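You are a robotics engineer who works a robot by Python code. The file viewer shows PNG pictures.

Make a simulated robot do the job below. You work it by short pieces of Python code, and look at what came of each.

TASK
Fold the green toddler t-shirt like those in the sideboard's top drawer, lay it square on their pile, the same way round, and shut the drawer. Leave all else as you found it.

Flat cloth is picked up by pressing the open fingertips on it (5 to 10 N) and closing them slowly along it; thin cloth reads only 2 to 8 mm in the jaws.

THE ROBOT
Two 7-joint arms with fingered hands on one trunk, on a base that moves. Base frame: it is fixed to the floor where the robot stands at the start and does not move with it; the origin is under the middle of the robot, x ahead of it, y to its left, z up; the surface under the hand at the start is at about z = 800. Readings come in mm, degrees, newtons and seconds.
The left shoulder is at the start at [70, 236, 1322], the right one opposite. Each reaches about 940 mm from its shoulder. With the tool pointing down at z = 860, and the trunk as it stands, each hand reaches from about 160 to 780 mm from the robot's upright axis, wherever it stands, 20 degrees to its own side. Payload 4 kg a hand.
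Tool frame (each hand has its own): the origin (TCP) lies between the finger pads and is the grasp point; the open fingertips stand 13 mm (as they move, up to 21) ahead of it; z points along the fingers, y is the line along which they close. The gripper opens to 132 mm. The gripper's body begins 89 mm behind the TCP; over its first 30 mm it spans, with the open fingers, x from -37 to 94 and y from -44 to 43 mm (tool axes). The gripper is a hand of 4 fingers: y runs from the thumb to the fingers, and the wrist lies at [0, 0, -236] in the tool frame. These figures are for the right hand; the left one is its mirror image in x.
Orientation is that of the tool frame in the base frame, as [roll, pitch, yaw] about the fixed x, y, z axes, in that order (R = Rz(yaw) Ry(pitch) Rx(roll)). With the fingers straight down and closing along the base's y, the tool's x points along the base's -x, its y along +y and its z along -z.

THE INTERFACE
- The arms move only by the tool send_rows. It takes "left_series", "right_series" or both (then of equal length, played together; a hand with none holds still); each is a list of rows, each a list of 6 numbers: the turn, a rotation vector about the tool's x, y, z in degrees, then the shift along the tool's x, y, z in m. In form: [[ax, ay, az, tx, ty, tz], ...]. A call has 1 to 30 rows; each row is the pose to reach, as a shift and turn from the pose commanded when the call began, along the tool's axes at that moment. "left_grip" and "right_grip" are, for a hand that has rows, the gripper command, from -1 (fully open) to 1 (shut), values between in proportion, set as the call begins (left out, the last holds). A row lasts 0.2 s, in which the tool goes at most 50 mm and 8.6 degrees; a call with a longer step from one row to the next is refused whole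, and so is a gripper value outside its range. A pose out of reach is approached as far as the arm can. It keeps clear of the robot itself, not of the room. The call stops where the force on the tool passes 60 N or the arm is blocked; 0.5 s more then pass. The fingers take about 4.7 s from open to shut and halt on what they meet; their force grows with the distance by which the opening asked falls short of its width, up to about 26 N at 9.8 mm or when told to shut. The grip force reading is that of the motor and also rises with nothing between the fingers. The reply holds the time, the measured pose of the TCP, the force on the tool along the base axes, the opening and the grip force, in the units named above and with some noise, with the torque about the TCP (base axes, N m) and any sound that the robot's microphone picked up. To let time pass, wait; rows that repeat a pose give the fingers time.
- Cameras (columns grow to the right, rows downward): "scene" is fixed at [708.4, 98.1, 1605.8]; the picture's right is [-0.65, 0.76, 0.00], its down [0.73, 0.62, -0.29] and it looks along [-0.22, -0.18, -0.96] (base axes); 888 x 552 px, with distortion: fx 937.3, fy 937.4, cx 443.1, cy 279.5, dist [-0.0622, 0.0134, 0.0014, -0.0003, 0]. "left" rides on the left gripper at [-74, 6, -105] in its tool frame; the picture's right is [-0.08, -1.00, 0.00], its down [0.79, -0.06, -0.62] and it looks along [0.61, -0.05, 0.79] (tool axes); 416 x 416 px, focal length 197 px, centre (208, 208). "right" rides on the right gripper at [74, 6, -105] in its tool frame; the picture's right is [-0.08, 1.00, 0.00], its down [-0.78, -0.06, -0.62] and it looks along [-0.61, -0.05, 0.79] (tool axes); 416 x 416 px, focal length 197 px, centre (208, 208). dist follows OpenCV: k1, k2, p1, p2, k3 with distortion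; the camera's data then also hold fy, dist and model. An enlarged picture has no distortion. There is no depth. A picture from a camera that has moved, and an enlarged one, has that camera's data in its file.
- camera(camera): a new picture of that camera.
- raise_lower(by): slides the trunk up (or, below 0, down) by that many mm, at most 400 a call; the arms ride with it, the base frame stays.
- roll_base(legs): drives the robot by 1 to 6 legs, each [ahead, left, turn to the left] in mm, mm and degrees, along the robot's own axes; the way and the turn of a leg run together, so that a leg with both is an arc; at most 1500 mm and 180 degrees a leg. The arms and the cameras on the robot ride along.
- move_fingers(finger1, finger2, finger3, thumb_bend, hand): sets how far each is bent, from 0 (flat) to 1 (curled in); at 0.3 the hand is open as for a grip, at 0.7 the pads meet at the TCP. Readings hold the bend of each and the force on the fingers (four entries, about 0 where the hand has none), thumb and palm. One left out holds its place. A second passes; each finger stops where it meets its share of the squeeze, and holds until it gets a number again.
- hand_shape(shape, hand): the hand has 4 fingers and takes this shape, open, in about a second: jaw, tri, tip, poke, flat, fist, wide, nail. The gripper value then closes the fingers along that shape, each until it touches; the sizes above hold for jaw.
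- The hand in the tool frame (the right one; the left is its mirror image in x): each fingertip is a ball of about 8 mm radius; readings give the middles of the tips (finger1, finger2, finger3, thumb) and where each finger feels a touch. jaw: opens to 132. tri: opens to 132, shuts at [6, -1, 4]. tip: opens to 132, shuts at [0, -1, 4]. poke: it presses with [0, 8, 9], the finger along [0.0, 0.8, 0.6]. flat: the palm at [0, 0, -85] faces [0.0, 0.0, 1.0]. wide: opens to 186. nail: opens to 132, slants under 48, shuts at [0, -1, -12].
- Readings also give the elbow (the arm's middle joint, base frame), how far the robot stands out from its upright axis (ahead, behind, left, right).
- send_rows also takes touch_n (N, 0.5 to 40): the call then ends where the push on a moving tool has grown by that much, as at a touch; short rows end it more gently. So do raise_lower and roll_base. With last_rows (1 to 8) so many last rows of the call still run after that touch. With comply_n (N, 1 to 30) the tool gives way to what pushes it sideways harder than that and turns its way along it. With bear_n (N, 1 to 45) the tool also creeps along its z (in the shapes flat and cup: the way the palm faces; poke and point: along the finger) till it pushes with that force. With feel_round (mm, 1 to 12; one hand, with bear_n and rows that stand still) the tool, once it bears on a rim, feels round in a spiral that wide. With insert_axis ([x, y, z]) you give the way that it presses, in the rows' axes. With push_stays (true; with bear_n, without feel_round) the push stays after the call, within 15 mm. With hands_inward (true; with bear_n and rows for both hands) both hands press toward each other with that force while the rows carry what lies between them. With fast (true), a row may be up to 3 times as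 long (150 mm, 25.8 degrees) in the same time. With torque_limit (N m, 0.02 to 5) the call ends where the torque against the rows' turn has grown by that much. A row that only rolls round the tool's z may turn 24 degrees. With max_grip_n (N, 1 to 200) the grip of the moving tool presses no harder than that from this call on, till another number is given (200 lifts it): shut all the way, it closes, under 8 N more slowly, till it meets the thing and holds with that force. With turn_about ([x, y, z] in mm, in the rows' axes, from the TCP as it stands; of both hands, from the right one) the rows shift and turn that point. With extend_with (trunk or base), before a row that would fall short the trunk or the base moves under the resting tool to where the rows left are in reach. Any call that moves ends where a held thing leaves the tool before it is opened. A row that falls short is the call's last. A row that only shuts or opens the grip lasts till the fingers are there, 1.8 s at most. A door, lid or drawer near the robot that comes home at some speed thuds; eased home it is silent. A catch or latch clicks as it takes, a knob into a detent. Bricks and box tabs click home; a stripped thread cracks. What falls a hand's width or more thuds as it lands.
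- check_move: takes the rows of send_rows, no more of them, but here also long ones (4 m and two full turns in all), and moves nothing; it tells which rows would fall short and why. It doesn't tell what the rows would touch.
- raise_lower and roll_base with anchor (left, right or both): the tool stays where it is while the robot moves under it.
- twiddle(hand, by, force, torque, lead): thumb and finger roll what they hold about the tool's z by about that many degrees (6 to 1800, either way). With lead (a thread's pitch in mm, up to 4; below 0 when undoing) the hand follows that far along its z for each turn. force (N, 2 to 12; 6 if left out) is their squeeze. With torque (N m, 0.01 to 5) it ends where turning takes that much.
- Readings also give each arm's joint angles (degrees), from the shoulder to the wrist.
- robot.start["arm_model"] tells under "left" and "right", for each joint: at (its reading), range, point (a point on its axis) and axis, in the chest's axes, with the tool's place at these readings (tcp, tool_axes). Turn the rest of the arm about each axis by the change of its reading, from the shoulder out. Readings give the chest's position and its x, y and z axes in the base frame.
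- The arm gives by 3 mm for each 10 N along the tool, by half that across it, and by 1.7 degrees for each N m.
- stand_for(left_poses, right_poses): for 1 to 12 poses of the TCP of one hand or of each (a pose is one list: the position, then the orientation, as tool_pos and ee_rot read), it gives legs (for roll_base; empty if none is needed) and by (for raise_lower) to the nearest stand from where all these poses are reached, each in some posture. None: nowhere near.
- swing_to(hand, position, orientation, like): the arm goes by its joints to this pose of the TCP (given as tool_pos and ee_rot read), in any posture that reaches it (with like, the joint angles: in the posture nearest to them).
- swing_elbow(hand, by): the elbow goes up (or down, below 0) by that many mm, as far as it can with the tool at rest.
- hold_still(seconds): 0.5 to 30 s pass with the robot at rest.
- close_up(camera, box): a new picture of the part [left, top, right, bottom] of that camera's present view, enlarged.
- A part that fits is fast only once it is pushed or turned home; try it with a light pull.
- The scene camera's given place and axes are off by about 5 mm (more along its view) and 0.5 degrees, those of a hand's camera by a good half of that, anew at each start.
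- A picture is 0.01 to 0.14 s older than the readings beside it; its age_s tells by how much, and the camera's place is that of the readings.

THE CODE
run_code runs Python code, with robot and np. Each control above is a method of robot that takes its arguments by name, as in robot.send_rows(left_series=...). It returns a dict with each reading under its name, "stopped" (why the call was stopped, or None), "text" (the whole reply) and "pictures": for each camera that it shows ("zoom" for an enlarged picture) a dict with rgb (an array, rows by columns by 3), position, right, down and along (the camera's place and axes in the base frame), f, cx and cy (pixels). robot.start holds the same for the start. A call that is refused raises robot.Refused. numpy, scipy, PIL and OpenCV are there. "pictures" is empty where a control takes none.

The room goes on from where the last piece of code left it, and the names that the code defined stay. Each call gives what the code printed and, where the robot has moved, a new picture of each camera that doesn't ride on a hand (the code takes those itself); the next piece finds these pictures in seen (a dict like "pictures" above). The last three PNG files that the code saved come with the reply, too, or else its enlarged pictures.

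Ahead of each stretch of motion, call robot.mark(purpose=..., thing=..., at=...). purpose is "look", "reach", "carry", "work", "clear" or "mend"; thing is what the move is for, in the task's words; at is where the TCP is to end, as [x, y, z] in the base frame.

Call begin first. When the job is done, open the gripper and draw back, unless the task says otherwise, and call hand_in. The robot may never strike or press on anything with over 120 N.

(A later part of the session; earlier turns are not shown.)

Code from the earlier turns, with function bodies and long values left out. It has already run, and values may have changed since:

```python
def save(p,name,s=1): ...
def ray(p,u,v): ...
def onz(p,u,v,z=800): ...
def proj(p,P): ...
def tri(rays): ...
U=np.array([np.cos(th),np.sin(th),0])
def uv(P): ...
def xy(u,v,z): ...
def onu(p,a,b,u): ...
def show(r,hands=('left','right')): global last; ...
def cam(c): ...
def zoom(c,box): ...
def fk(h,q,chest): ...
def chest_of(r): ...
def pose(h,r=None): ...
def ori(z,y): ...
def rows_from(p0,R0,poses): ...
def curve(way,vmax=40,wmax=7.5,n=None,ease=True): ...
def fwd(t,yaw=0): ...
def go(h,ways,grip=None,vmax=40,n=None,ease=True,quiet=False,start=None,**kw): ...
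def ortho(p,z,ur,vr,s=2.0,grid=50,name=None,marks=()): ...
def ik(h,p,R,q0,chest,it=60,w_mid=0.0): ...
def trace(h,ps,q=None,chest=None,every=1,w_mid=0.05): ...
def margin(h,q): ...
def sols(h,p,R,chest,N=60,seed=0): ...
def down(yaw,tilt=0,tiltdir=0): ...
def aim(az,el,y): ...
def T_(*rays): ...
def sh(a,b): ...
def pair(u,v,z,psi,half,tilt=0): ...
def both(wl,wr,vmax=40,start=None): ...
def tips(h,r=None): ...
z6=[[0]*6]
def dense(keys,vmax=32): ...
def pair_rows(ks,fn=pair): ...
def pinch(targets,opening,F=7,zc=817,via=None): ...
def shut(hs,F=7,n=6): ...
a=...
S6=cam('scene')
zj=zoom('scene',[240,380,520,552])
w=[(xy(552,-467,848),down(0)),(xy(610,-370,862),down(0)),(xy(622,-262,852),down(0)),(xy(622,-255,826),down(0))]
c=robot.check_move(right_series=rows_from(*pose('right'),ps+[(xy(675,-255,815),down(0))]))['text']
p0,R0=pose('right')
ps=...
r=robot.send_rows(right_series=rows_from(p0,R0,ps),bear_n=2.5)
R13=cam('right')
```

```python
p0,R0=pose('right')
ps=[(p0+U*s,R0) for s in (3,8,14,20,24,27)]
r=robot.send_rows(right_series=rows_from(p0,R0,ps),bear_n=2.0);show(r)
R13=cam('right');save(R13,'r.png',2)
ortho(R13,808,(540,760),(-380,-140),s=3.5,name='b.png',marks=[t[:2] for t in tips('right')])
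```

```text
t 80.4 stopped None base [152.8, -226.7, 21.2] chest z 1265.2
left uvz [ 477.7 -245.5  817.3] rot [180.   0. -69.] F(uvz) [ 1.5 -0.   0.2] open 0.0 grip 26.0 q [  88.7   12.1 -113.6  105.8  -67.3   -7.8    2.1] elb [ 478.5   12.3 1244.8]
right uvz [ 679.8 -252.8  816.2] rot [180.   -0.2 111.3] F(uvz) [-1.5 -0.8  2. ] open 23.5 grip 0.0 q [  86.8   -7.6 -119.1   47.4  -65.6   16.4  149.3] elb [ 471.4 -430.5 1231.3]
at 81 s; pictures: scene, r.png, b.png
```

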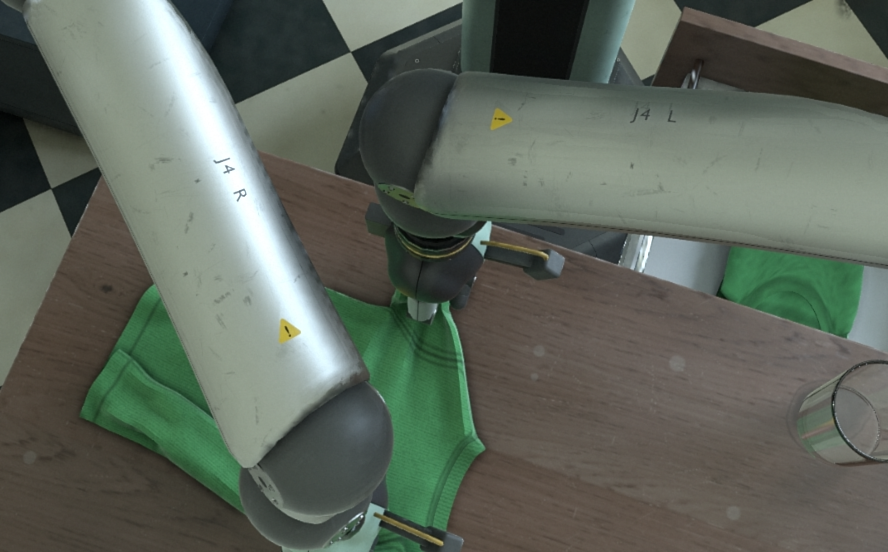

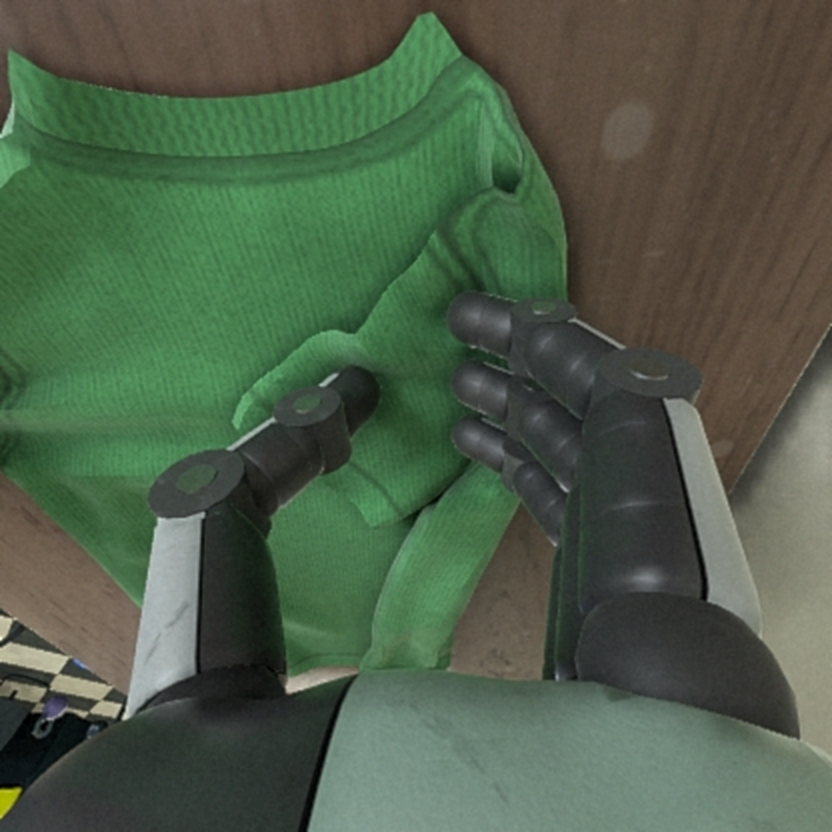

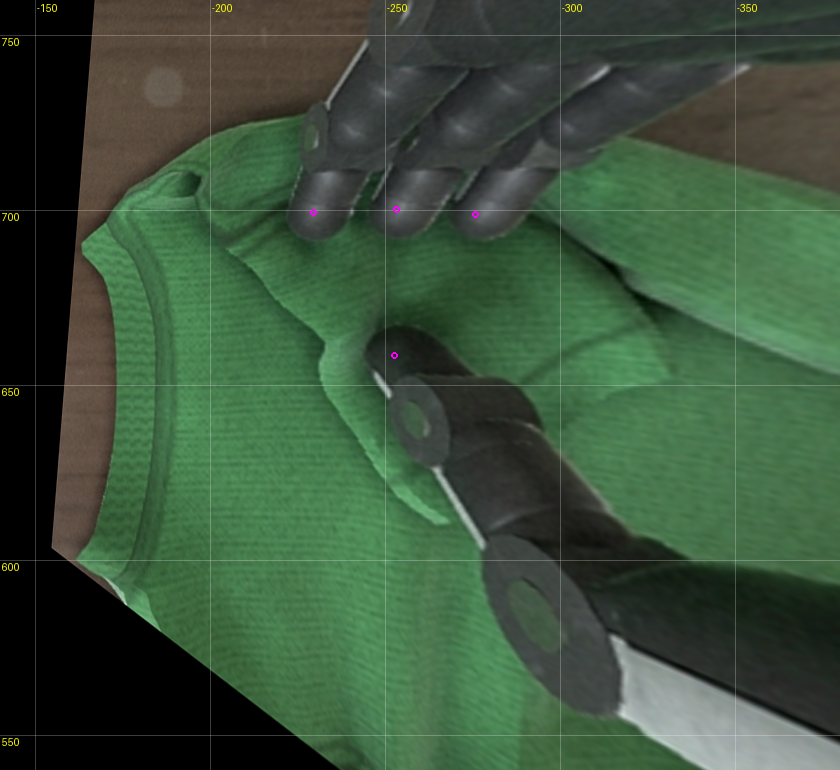

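```python
w=[(xy(680,-253,845),down(0)),(xy(640,-360,868),down(0)),(xy(545,-465,858),down(0))]
robot.mark(purpose='reach',thing='the green t-shirt (hem corner)',at=list(w[-1][0]))
r=go('right',w,vmax=38,grip=None)
S7=cam('scene');ortho(S7,805,(390,830),(-590,-80),s=2.2,name='a.png')
R14=cam('right');ortho(R14,803,(450,690),(-560,-340),s=3.5,name='b.png',marks=[t[:2] for t in tips('right')])
```

```text
t 83.6 stopped None base [152.8, -226.7, 21.2] chest z 1266.7
right uvz [ 543.8 -465.   858.7] rot [-179.7    0.   111.3] F(uvz) [ 0.1 -0.2 -0.2] open 23.4 grip 0.0 q [  96.    38.  -115.9  107.8  -67.5   -2.   158.2] elb [ 422.6 -695.1 1284.1]
at 84 s; pictures: scene, a.png, b.png
```

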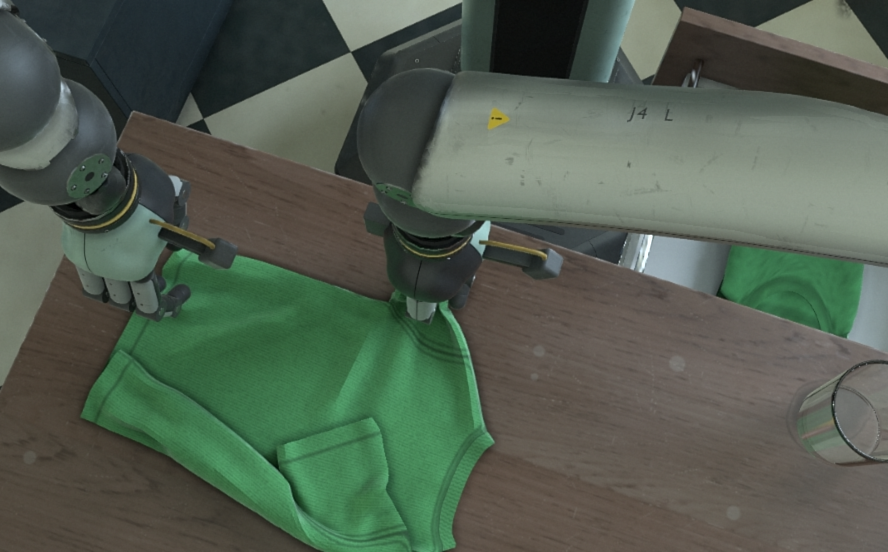

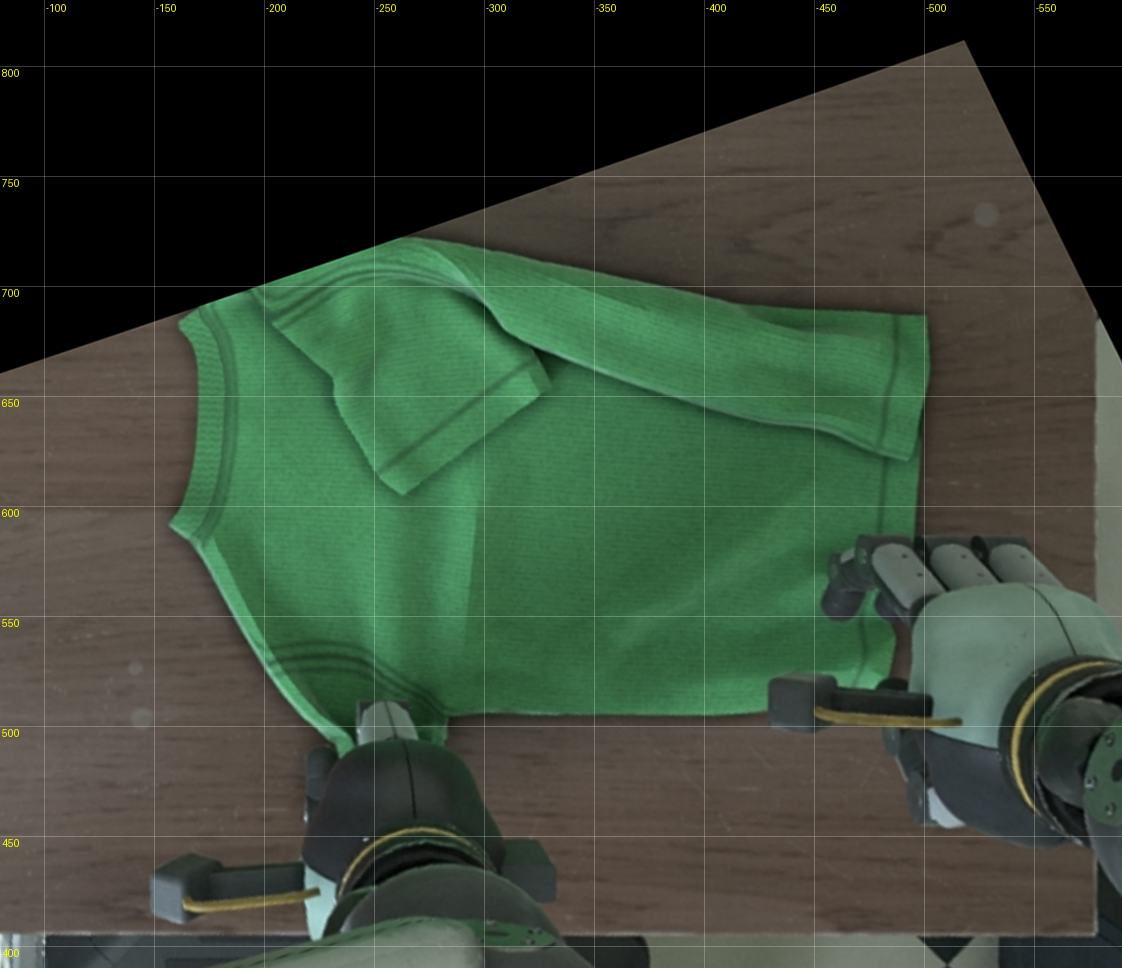

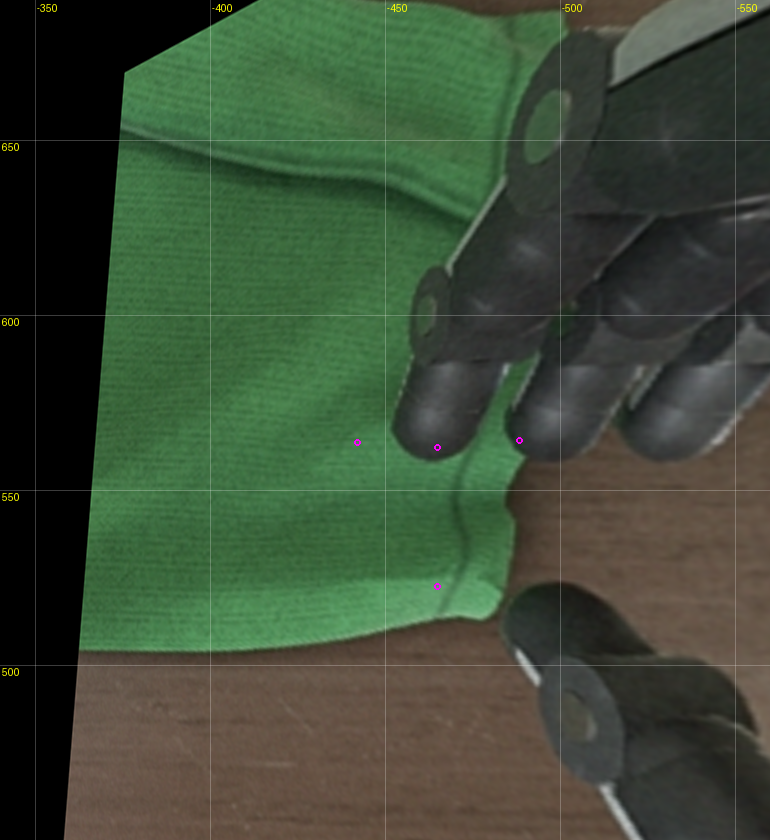

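```python
robot.mark(purpose='reach',thing='the green t-shirt (hem corner)',at=list(xy(532,-455,813)))
r=pinch({'right':(532,-455,down(0))},23)
R14=cam('right');ortho(R14,803,(450,690),(-560,-340),s=3.5,name='b.png',marks=[t[:2] for t in tips('right')])
r=shut(['right'])
R15=cam('right');save(R15,'r.png',2)
```

```text
t 84.8 stopped None base [152.8, -226.7, 21.2] chest z 1266.7
right uvz [ 532.  -454.7  823.6] rot [180.   -0.1 111.4] F(uvz) [-0.  -0.3  0. ] open 23.4 grip 0.1 q [  91.6   36.6 -116.6  107.3  -64.9   -6.3  158.9] elb [ 427.3 -688.1 1261.1]
t 86.5 stopped None base [152.8, -226.7, 21.2] chest z 1267.1
right uvz [ 533.2 -455.4  813.5] rot [179.5   0.3 111.3] F(uvz) [-0.3 -1.1  7.7] open 23.3 grip 0.1 q [  90.3   36.1 -116.9  106.3  -64.2   -7.8  158.5] elb [ 428.3 -685.7 1255.1]
right [[551.8966232244819, -432.1087330822686, 808.7405619420425], [551.555794956619, -455.5078668100715, 808.8604655709346], [552.0117980936518, -478.20574536199223, 809.4836592657632], [511.8427188867562, -455.3314687198525, 810.2134152311443]]
t 89.4 stopped None base [152.8, -226.7, 21.2] chest z 1267.1
right uvz [ 532.8 -455.   814.1] rot [179.7   0.2 111.4] F(uvz) [-1.8  0.4  7.2] open 0.0 grip 26.2 q [  90.3   36.1 -116.8  106.2  -64.3   -7.5  158.3] elb [ 428.3 -685.7 1255.1]
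[[22.7, -6.3, 0.5], [-0.3, 9.8, 6.3], [-23.0, -9.6, -1.7], [0.4, -7.6, 2.8]]
at 89 s; pictures: scene, b.png, r.png
```

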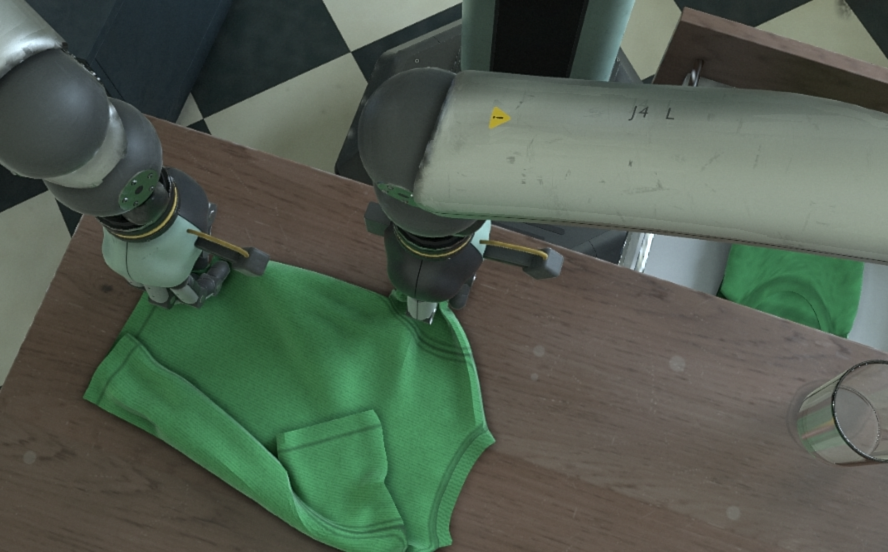

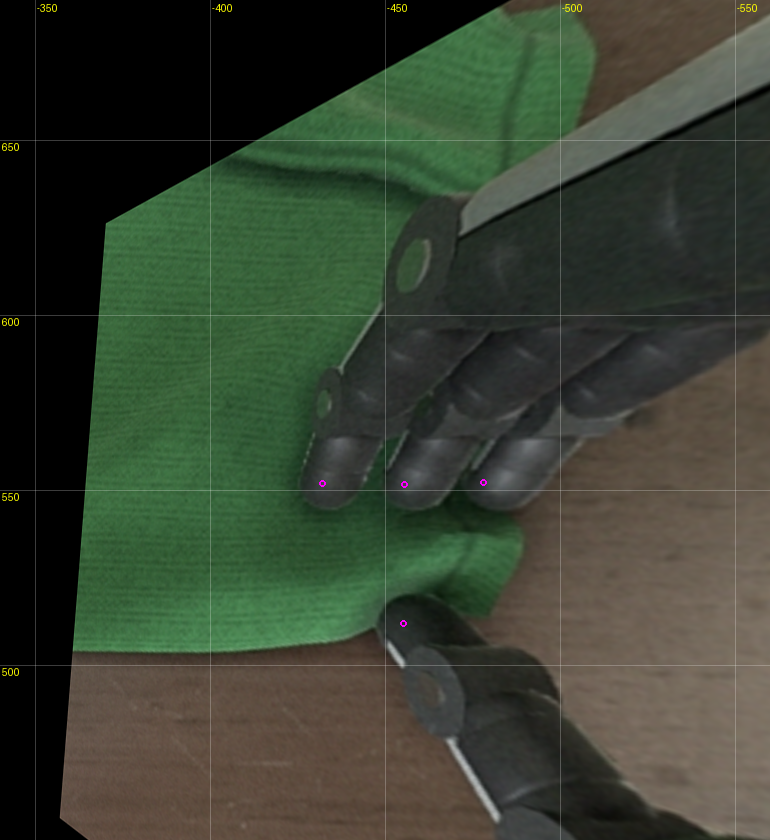

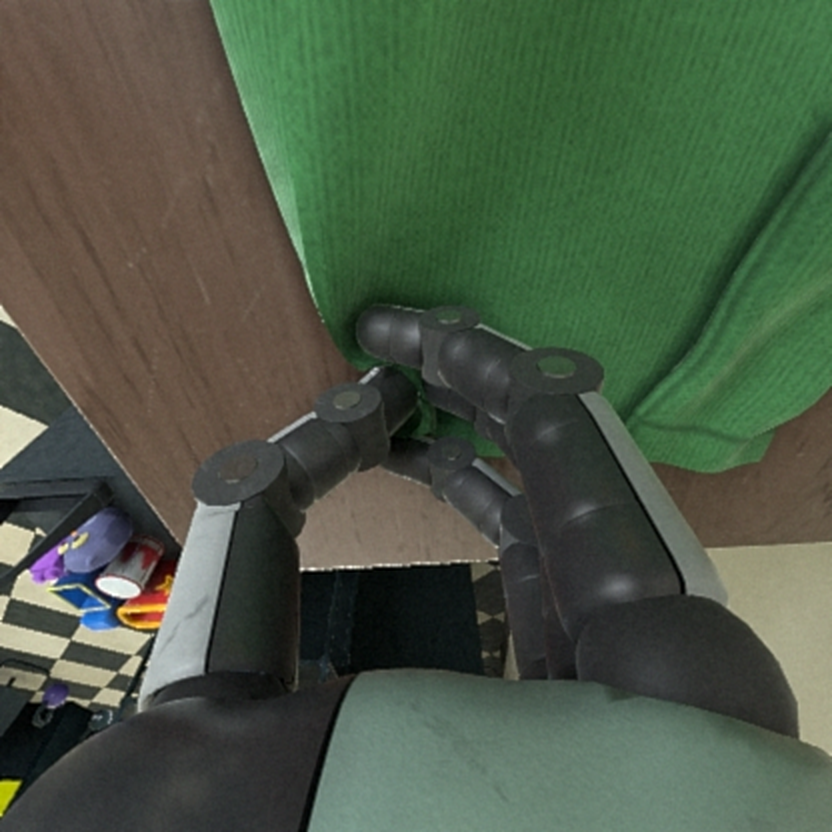

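```python
S8=cam('scene');ortho(S8,805,(390,830),(-590,-80),s=2.2,name='a.png')
robot.mark(purpose='work',thing='the green t-shirt (fold the second side over)',at=list(xy(660,-252,828)))
th_=np.radians([20,45,70,95])
wl=[(xy(568-90*np.cos(t),-246-3*t,818+72*np.sin(t)),down(180)) for t in th_]
wr=[(xy(546-13*np.cos(t),-455-3*t,816+30*np.sin(t)),down(0)) for t in th_]
r=robot.send_rows(**both(wl,wr,vmax=20));show(r)
L16=cam('left');R16=cam('right');save(L16,'l.png',2);save(R16,'r.png',2)
```

```text
t 91.6 stopped None base [152.8, -226.7, 21.3] chest z 1266.2
left uvz [ 576.  -251.2  889.5] rot [180.   -0.3 -68.5] F(uvz) [ 0.2 -0.4 -0.2] open 0.0 grip 26.1 q [  96.6   10.9 -110.5   91.3  -70.2    5.8   -9.4] elb [ 478.2    3.8 1295. ]
right uvz [ 546.5 -460.8  843.8] rot [-179.9   -0.2  111.3] F(uvz) [ 0.1  0.3 -0.2] open 0.0 grip 26.0 q [  93.3   37.5 -114.8  106.3  -67.2   -3.7  157.4] elb [ 424.8 -692.9 1270. ]
at 92 s; pictures: scene, a.png, l.png, r.png
```

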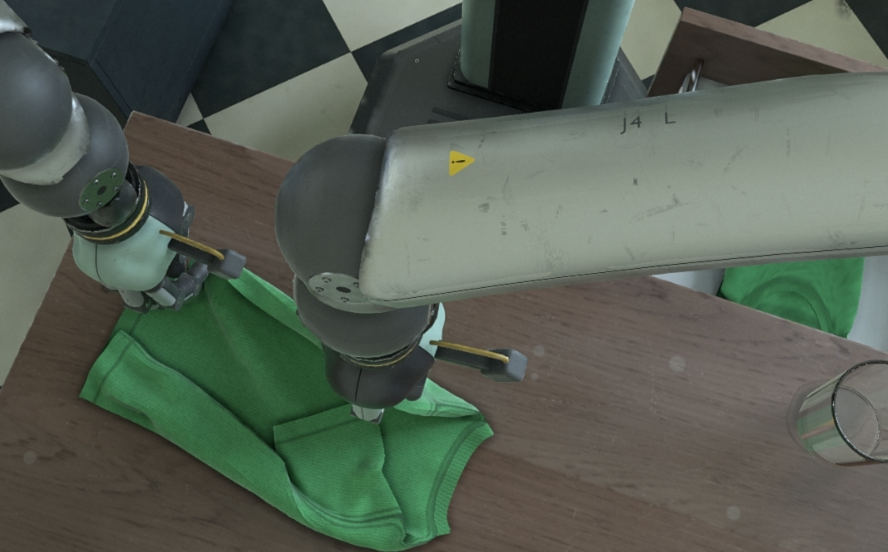

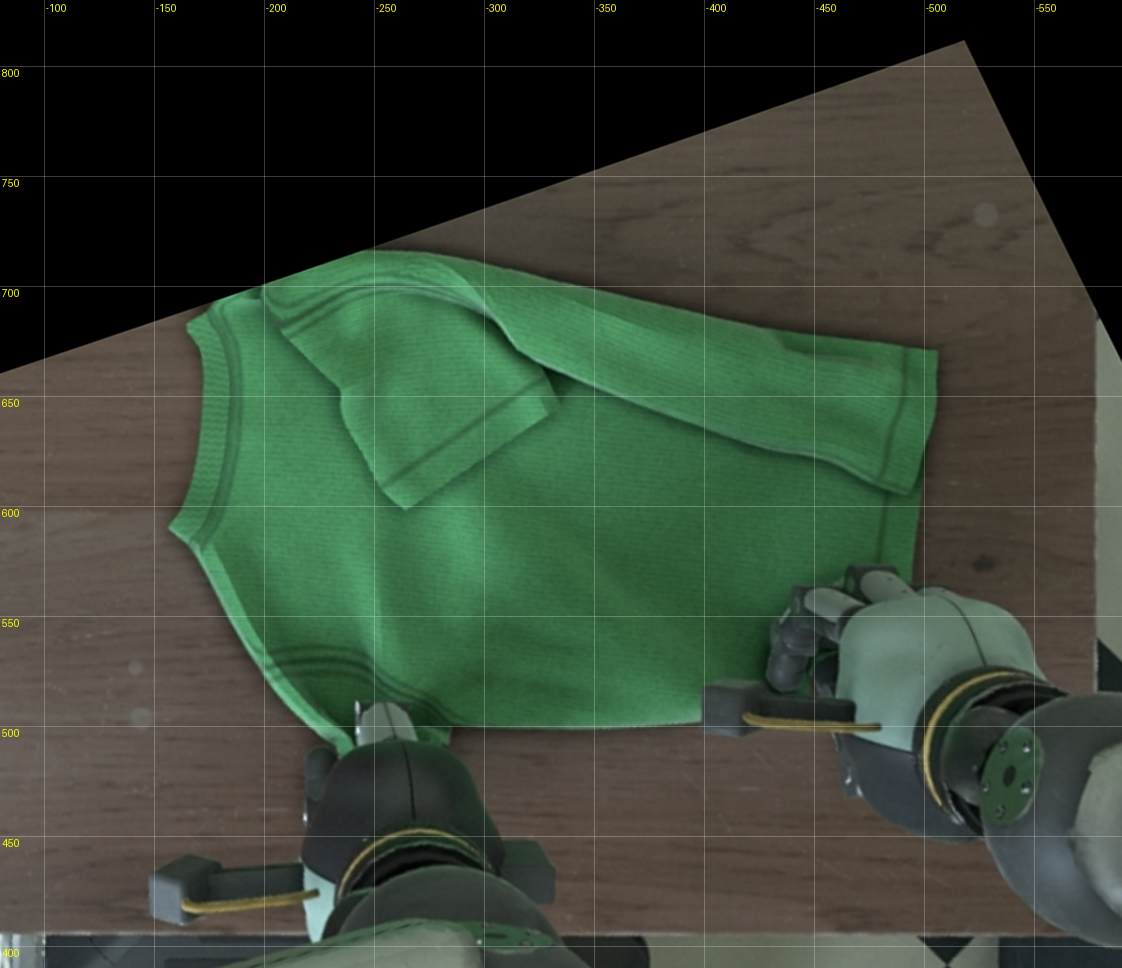

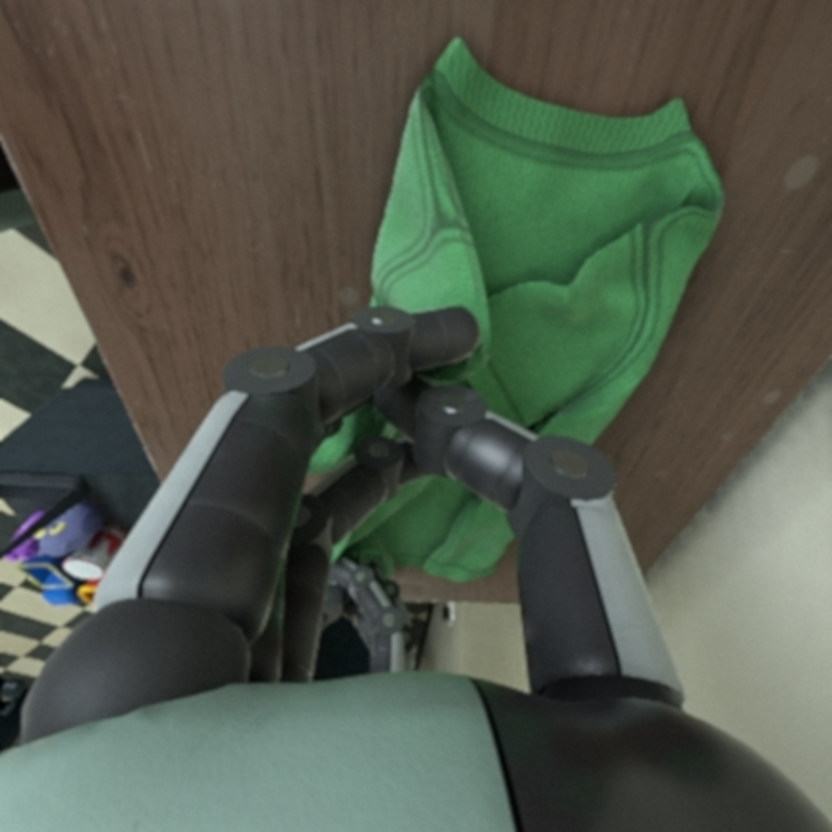

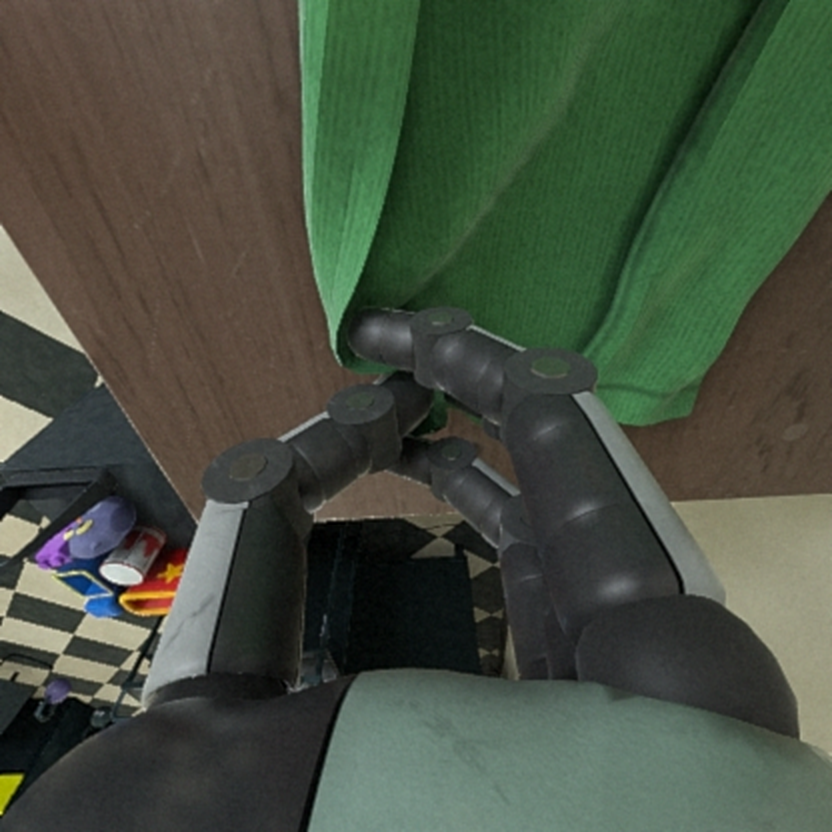

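```python
wl=[(xy(610,-254,880),down(178)),(xy(640,-257,854),down(175)),(xy(654,-259,829),down(174))]
wr=[(xy(556,-462,843),down(-2)),(xy(565,-463,836),down(-4)),(xy(570,-464,825),down(-6))]
r=robot.send_rows(**both(wl,wr,vmax=18));show(r)
L16=cam('left');R16=cam('right');save(R16,'r.png',2)
S9=cam('scene');ortho(S9,806,(450,780),(-560,-120),s=2.4,name='a.png')
ortho(L16,808,(520,760),(-380,-130),s=3.5,name='b.png',marks=[t[:2] for t in tips('left')])
```

```text
t 93.8 stopped None base [152.8, -226.7, 21.3] chest z 1266.3
left uvz [ 654.3 -258.8  828.5] rot [-180.     0.1  -74.8] F(uvz) [-0.2 -0.9  0.4] open 0.0 grip 26.2 q [  90.5    0.7 -117.9   64.   -64.7   12.   -30.1] elb [ 480.8  -56.2 1254.9]
right uvz [ 570.5 -463.9  825.1] rot [179.8   0.  105.7] F(uvz) [ 0.4  0.8 -0.1] open 0.0 grip 25.8 q [  90.7   35.5 -114.4   99.5  -66.1   -3.7  158.8] elb [ 430.8 -681.9 1257.1]
at 94 s; pictures: scene, r.png, a.png, b.png
```

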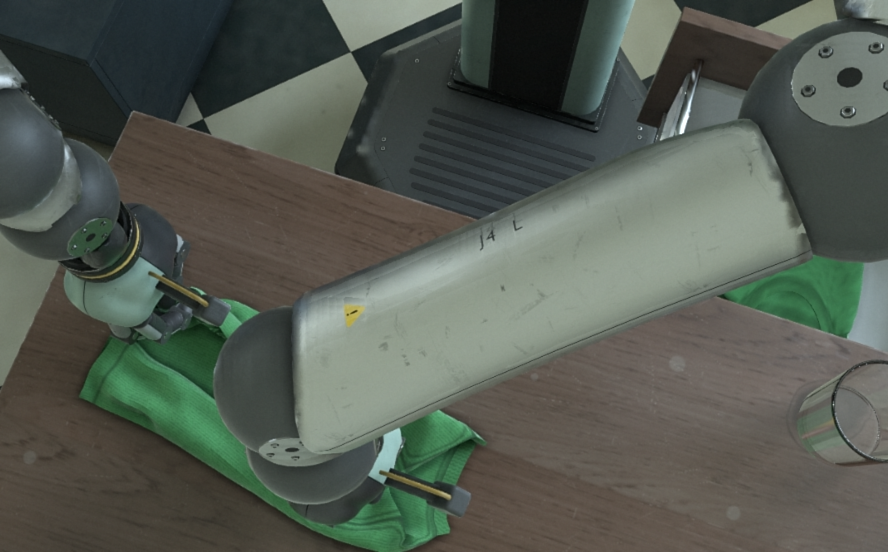

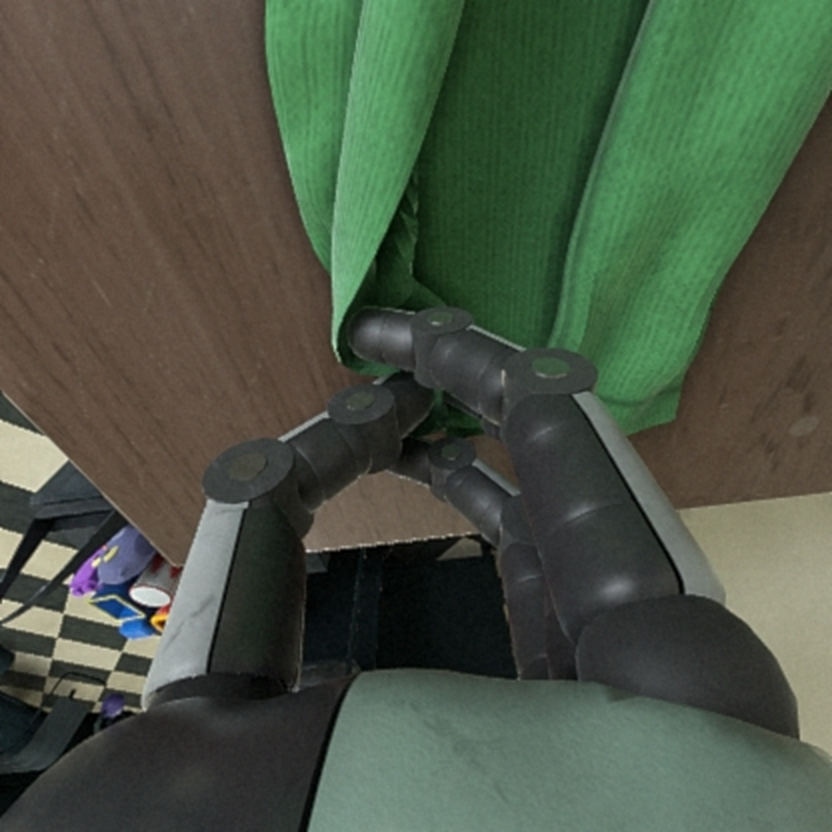

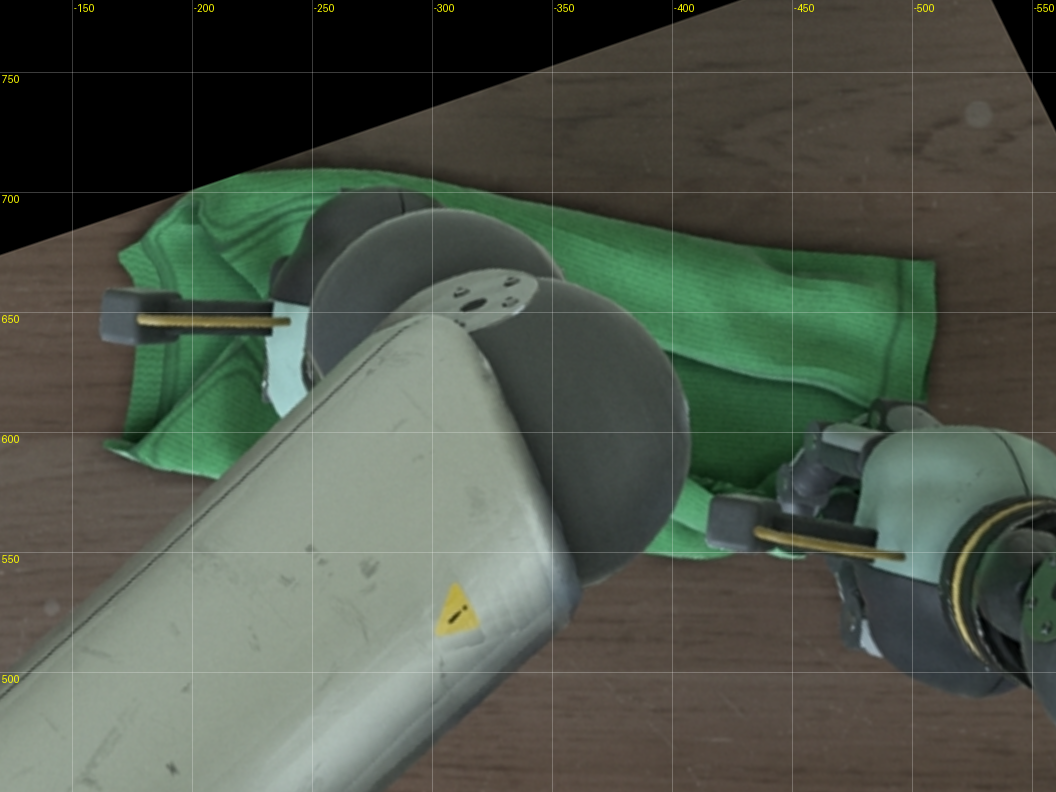

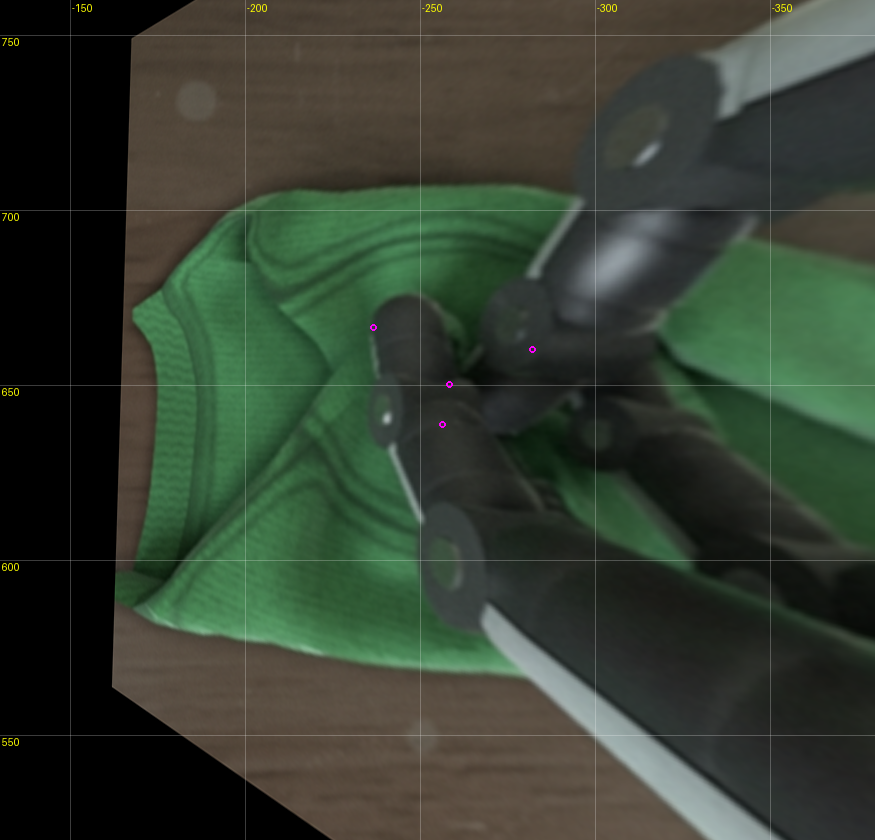

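```python
wl=[(xy(620,-249,828),down(174))]
wr=[(xy(552,-459,825),down(-6))]
r=robot.send_rows(**both(wl,wr,vmax=12));show(r)
L16=cam('left');R16=cam('right');save(R16,'r.png',2)
S9=cam('scene');ortho(S9,806,(450,780),(-560,-120),s=2.4,name='a.png')
ortho(L16,808,(520,760),(-380,-130),s=3.5,name='b.png',marks=[t[:2] for t in tips('left')])
```

```text
t 95.2 stopped None base [152.8, -226.7, 21.2] chest z 1266.5
left uvz [ 620.3 -249.4  828.1] rot [-179.9    0.1  -74.7] F(uvz) [ 0.  -0.4  0.1] open 0.0 grip 25.6 q [  90.9    5.7 -116.    75.5  -65.     6.8  -24.8] elb [ 481.7  -25.4 1257.9]
right uvz [ 552.1 -459.1  824.2] rot [-179.6    0.2  105.2] F(uvz) [ 0.5  0.2 -0.1] open 0.0 grip 26.3 q [  91.1   35.8 -115.4  103.   -65.9   -4.4  162.1] elb [ 430.1 -684.1 1259.1]
at 95 s; pictures: scene, r.png, a.png, b.png
```

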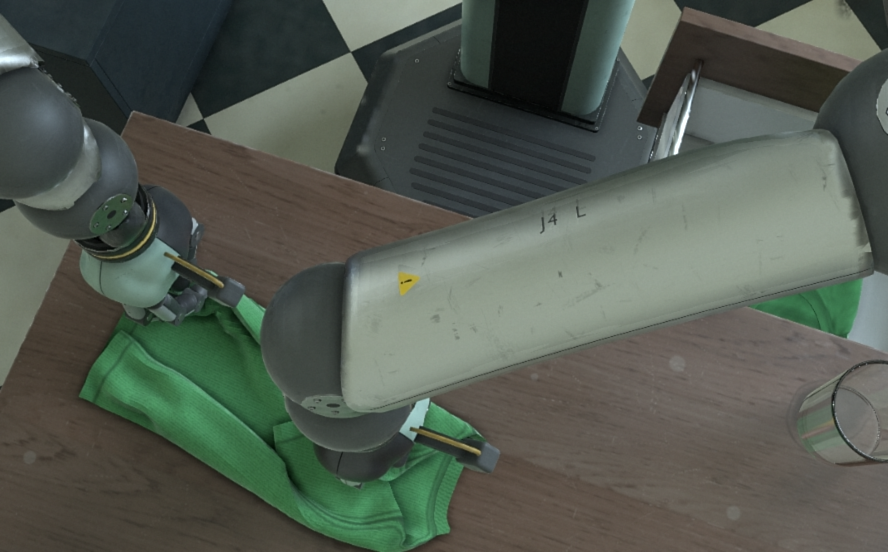

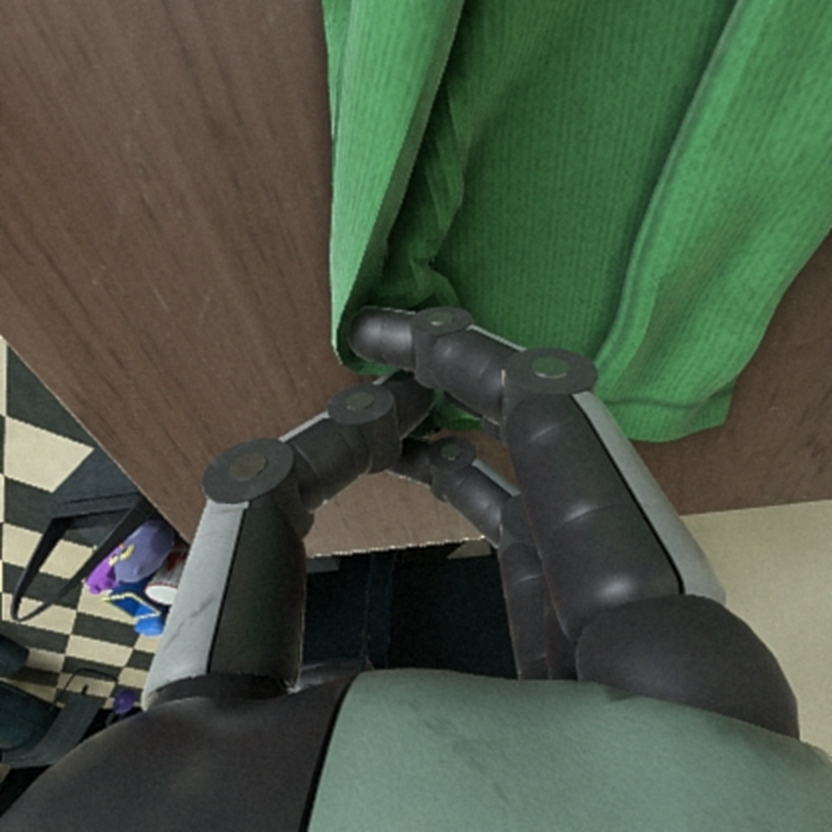

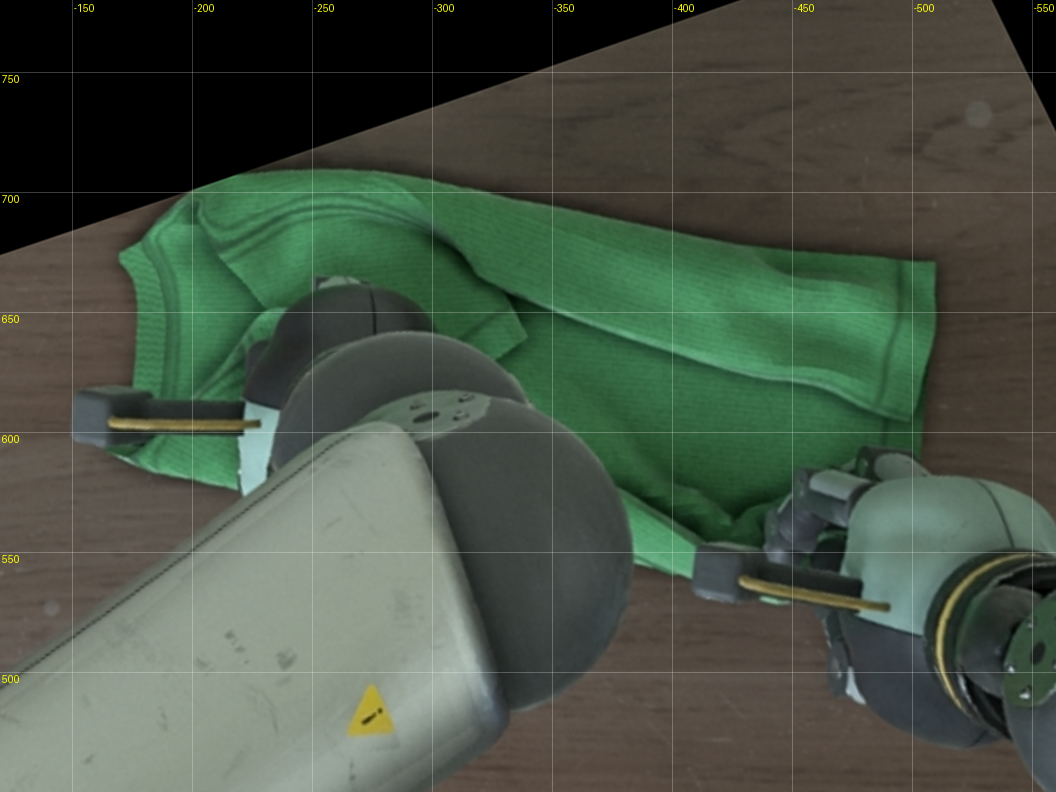

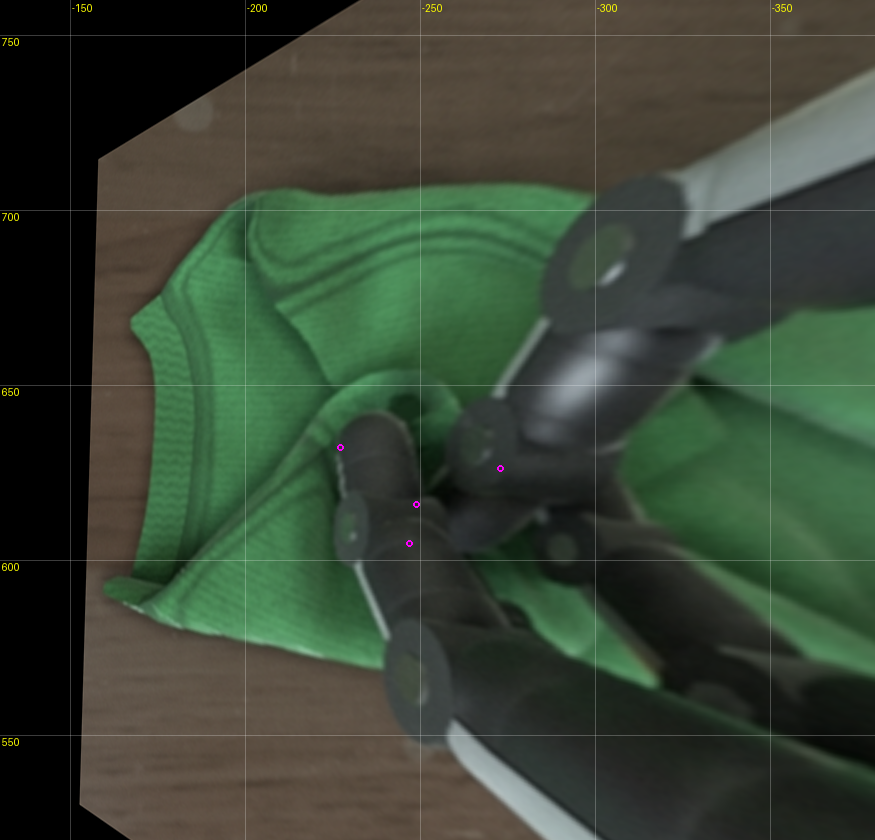

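```python
robot.mark(purpose='mend',thing="the green t-shirt's second fold (too far in at the shoulder)",at=list(xy(622,-243,828)))
wl=[(xy(595,-245,868),down(176)),(xy(555,-241,882),down(178)),(xy(522,-240,872),down(180))]
wr=[(xy(545,-458,830),down(-6)),(xy(532,-457,831),down(-6)),(xy(521,-456,827),down(-6))]
r=robot.send_rows(**both(wl,wr,vmax=20));show(r)
L16=cam('left');R16=cam('right');save(R16,'r.png',2)
S9=cam('scene');ortho(S9,806,(450,780),(-560,-120),s=2.4,name='a.png')
ortho(L16,805,(480,720),(-380,-130),s=3.5,name='b.png',marks=[t[:2] for t in tips('left')])
```

```text
t 97.5 stopped None base [152.8, -226.7, 21.3] chest z 1267.6
left uvz [ 521.9 -239.7  872.3] rot [179.8   0.  -68.1] F(uvz) [ 0.2 -0.5  0.2] open 0.0 grip 25.6 q [  94.3   14.2 -110.2  102.6  -70.4   -0.1   -1.7] elb [ 476.5   23.7 1282.9]
right uvz [ 520.3 -456.1  827.2] rot [180.   -0.1 105.2] F(uvz) [0.1 0.1 0. ] open 0.0 grip 26.0 q [  90.7   38.1 -115.   109.9  -66.5   -7.9  166.2] elb [ 422.5 -695.  1258. ]
at 98 s; pictures: scene, r.png, a.png, b.png
```

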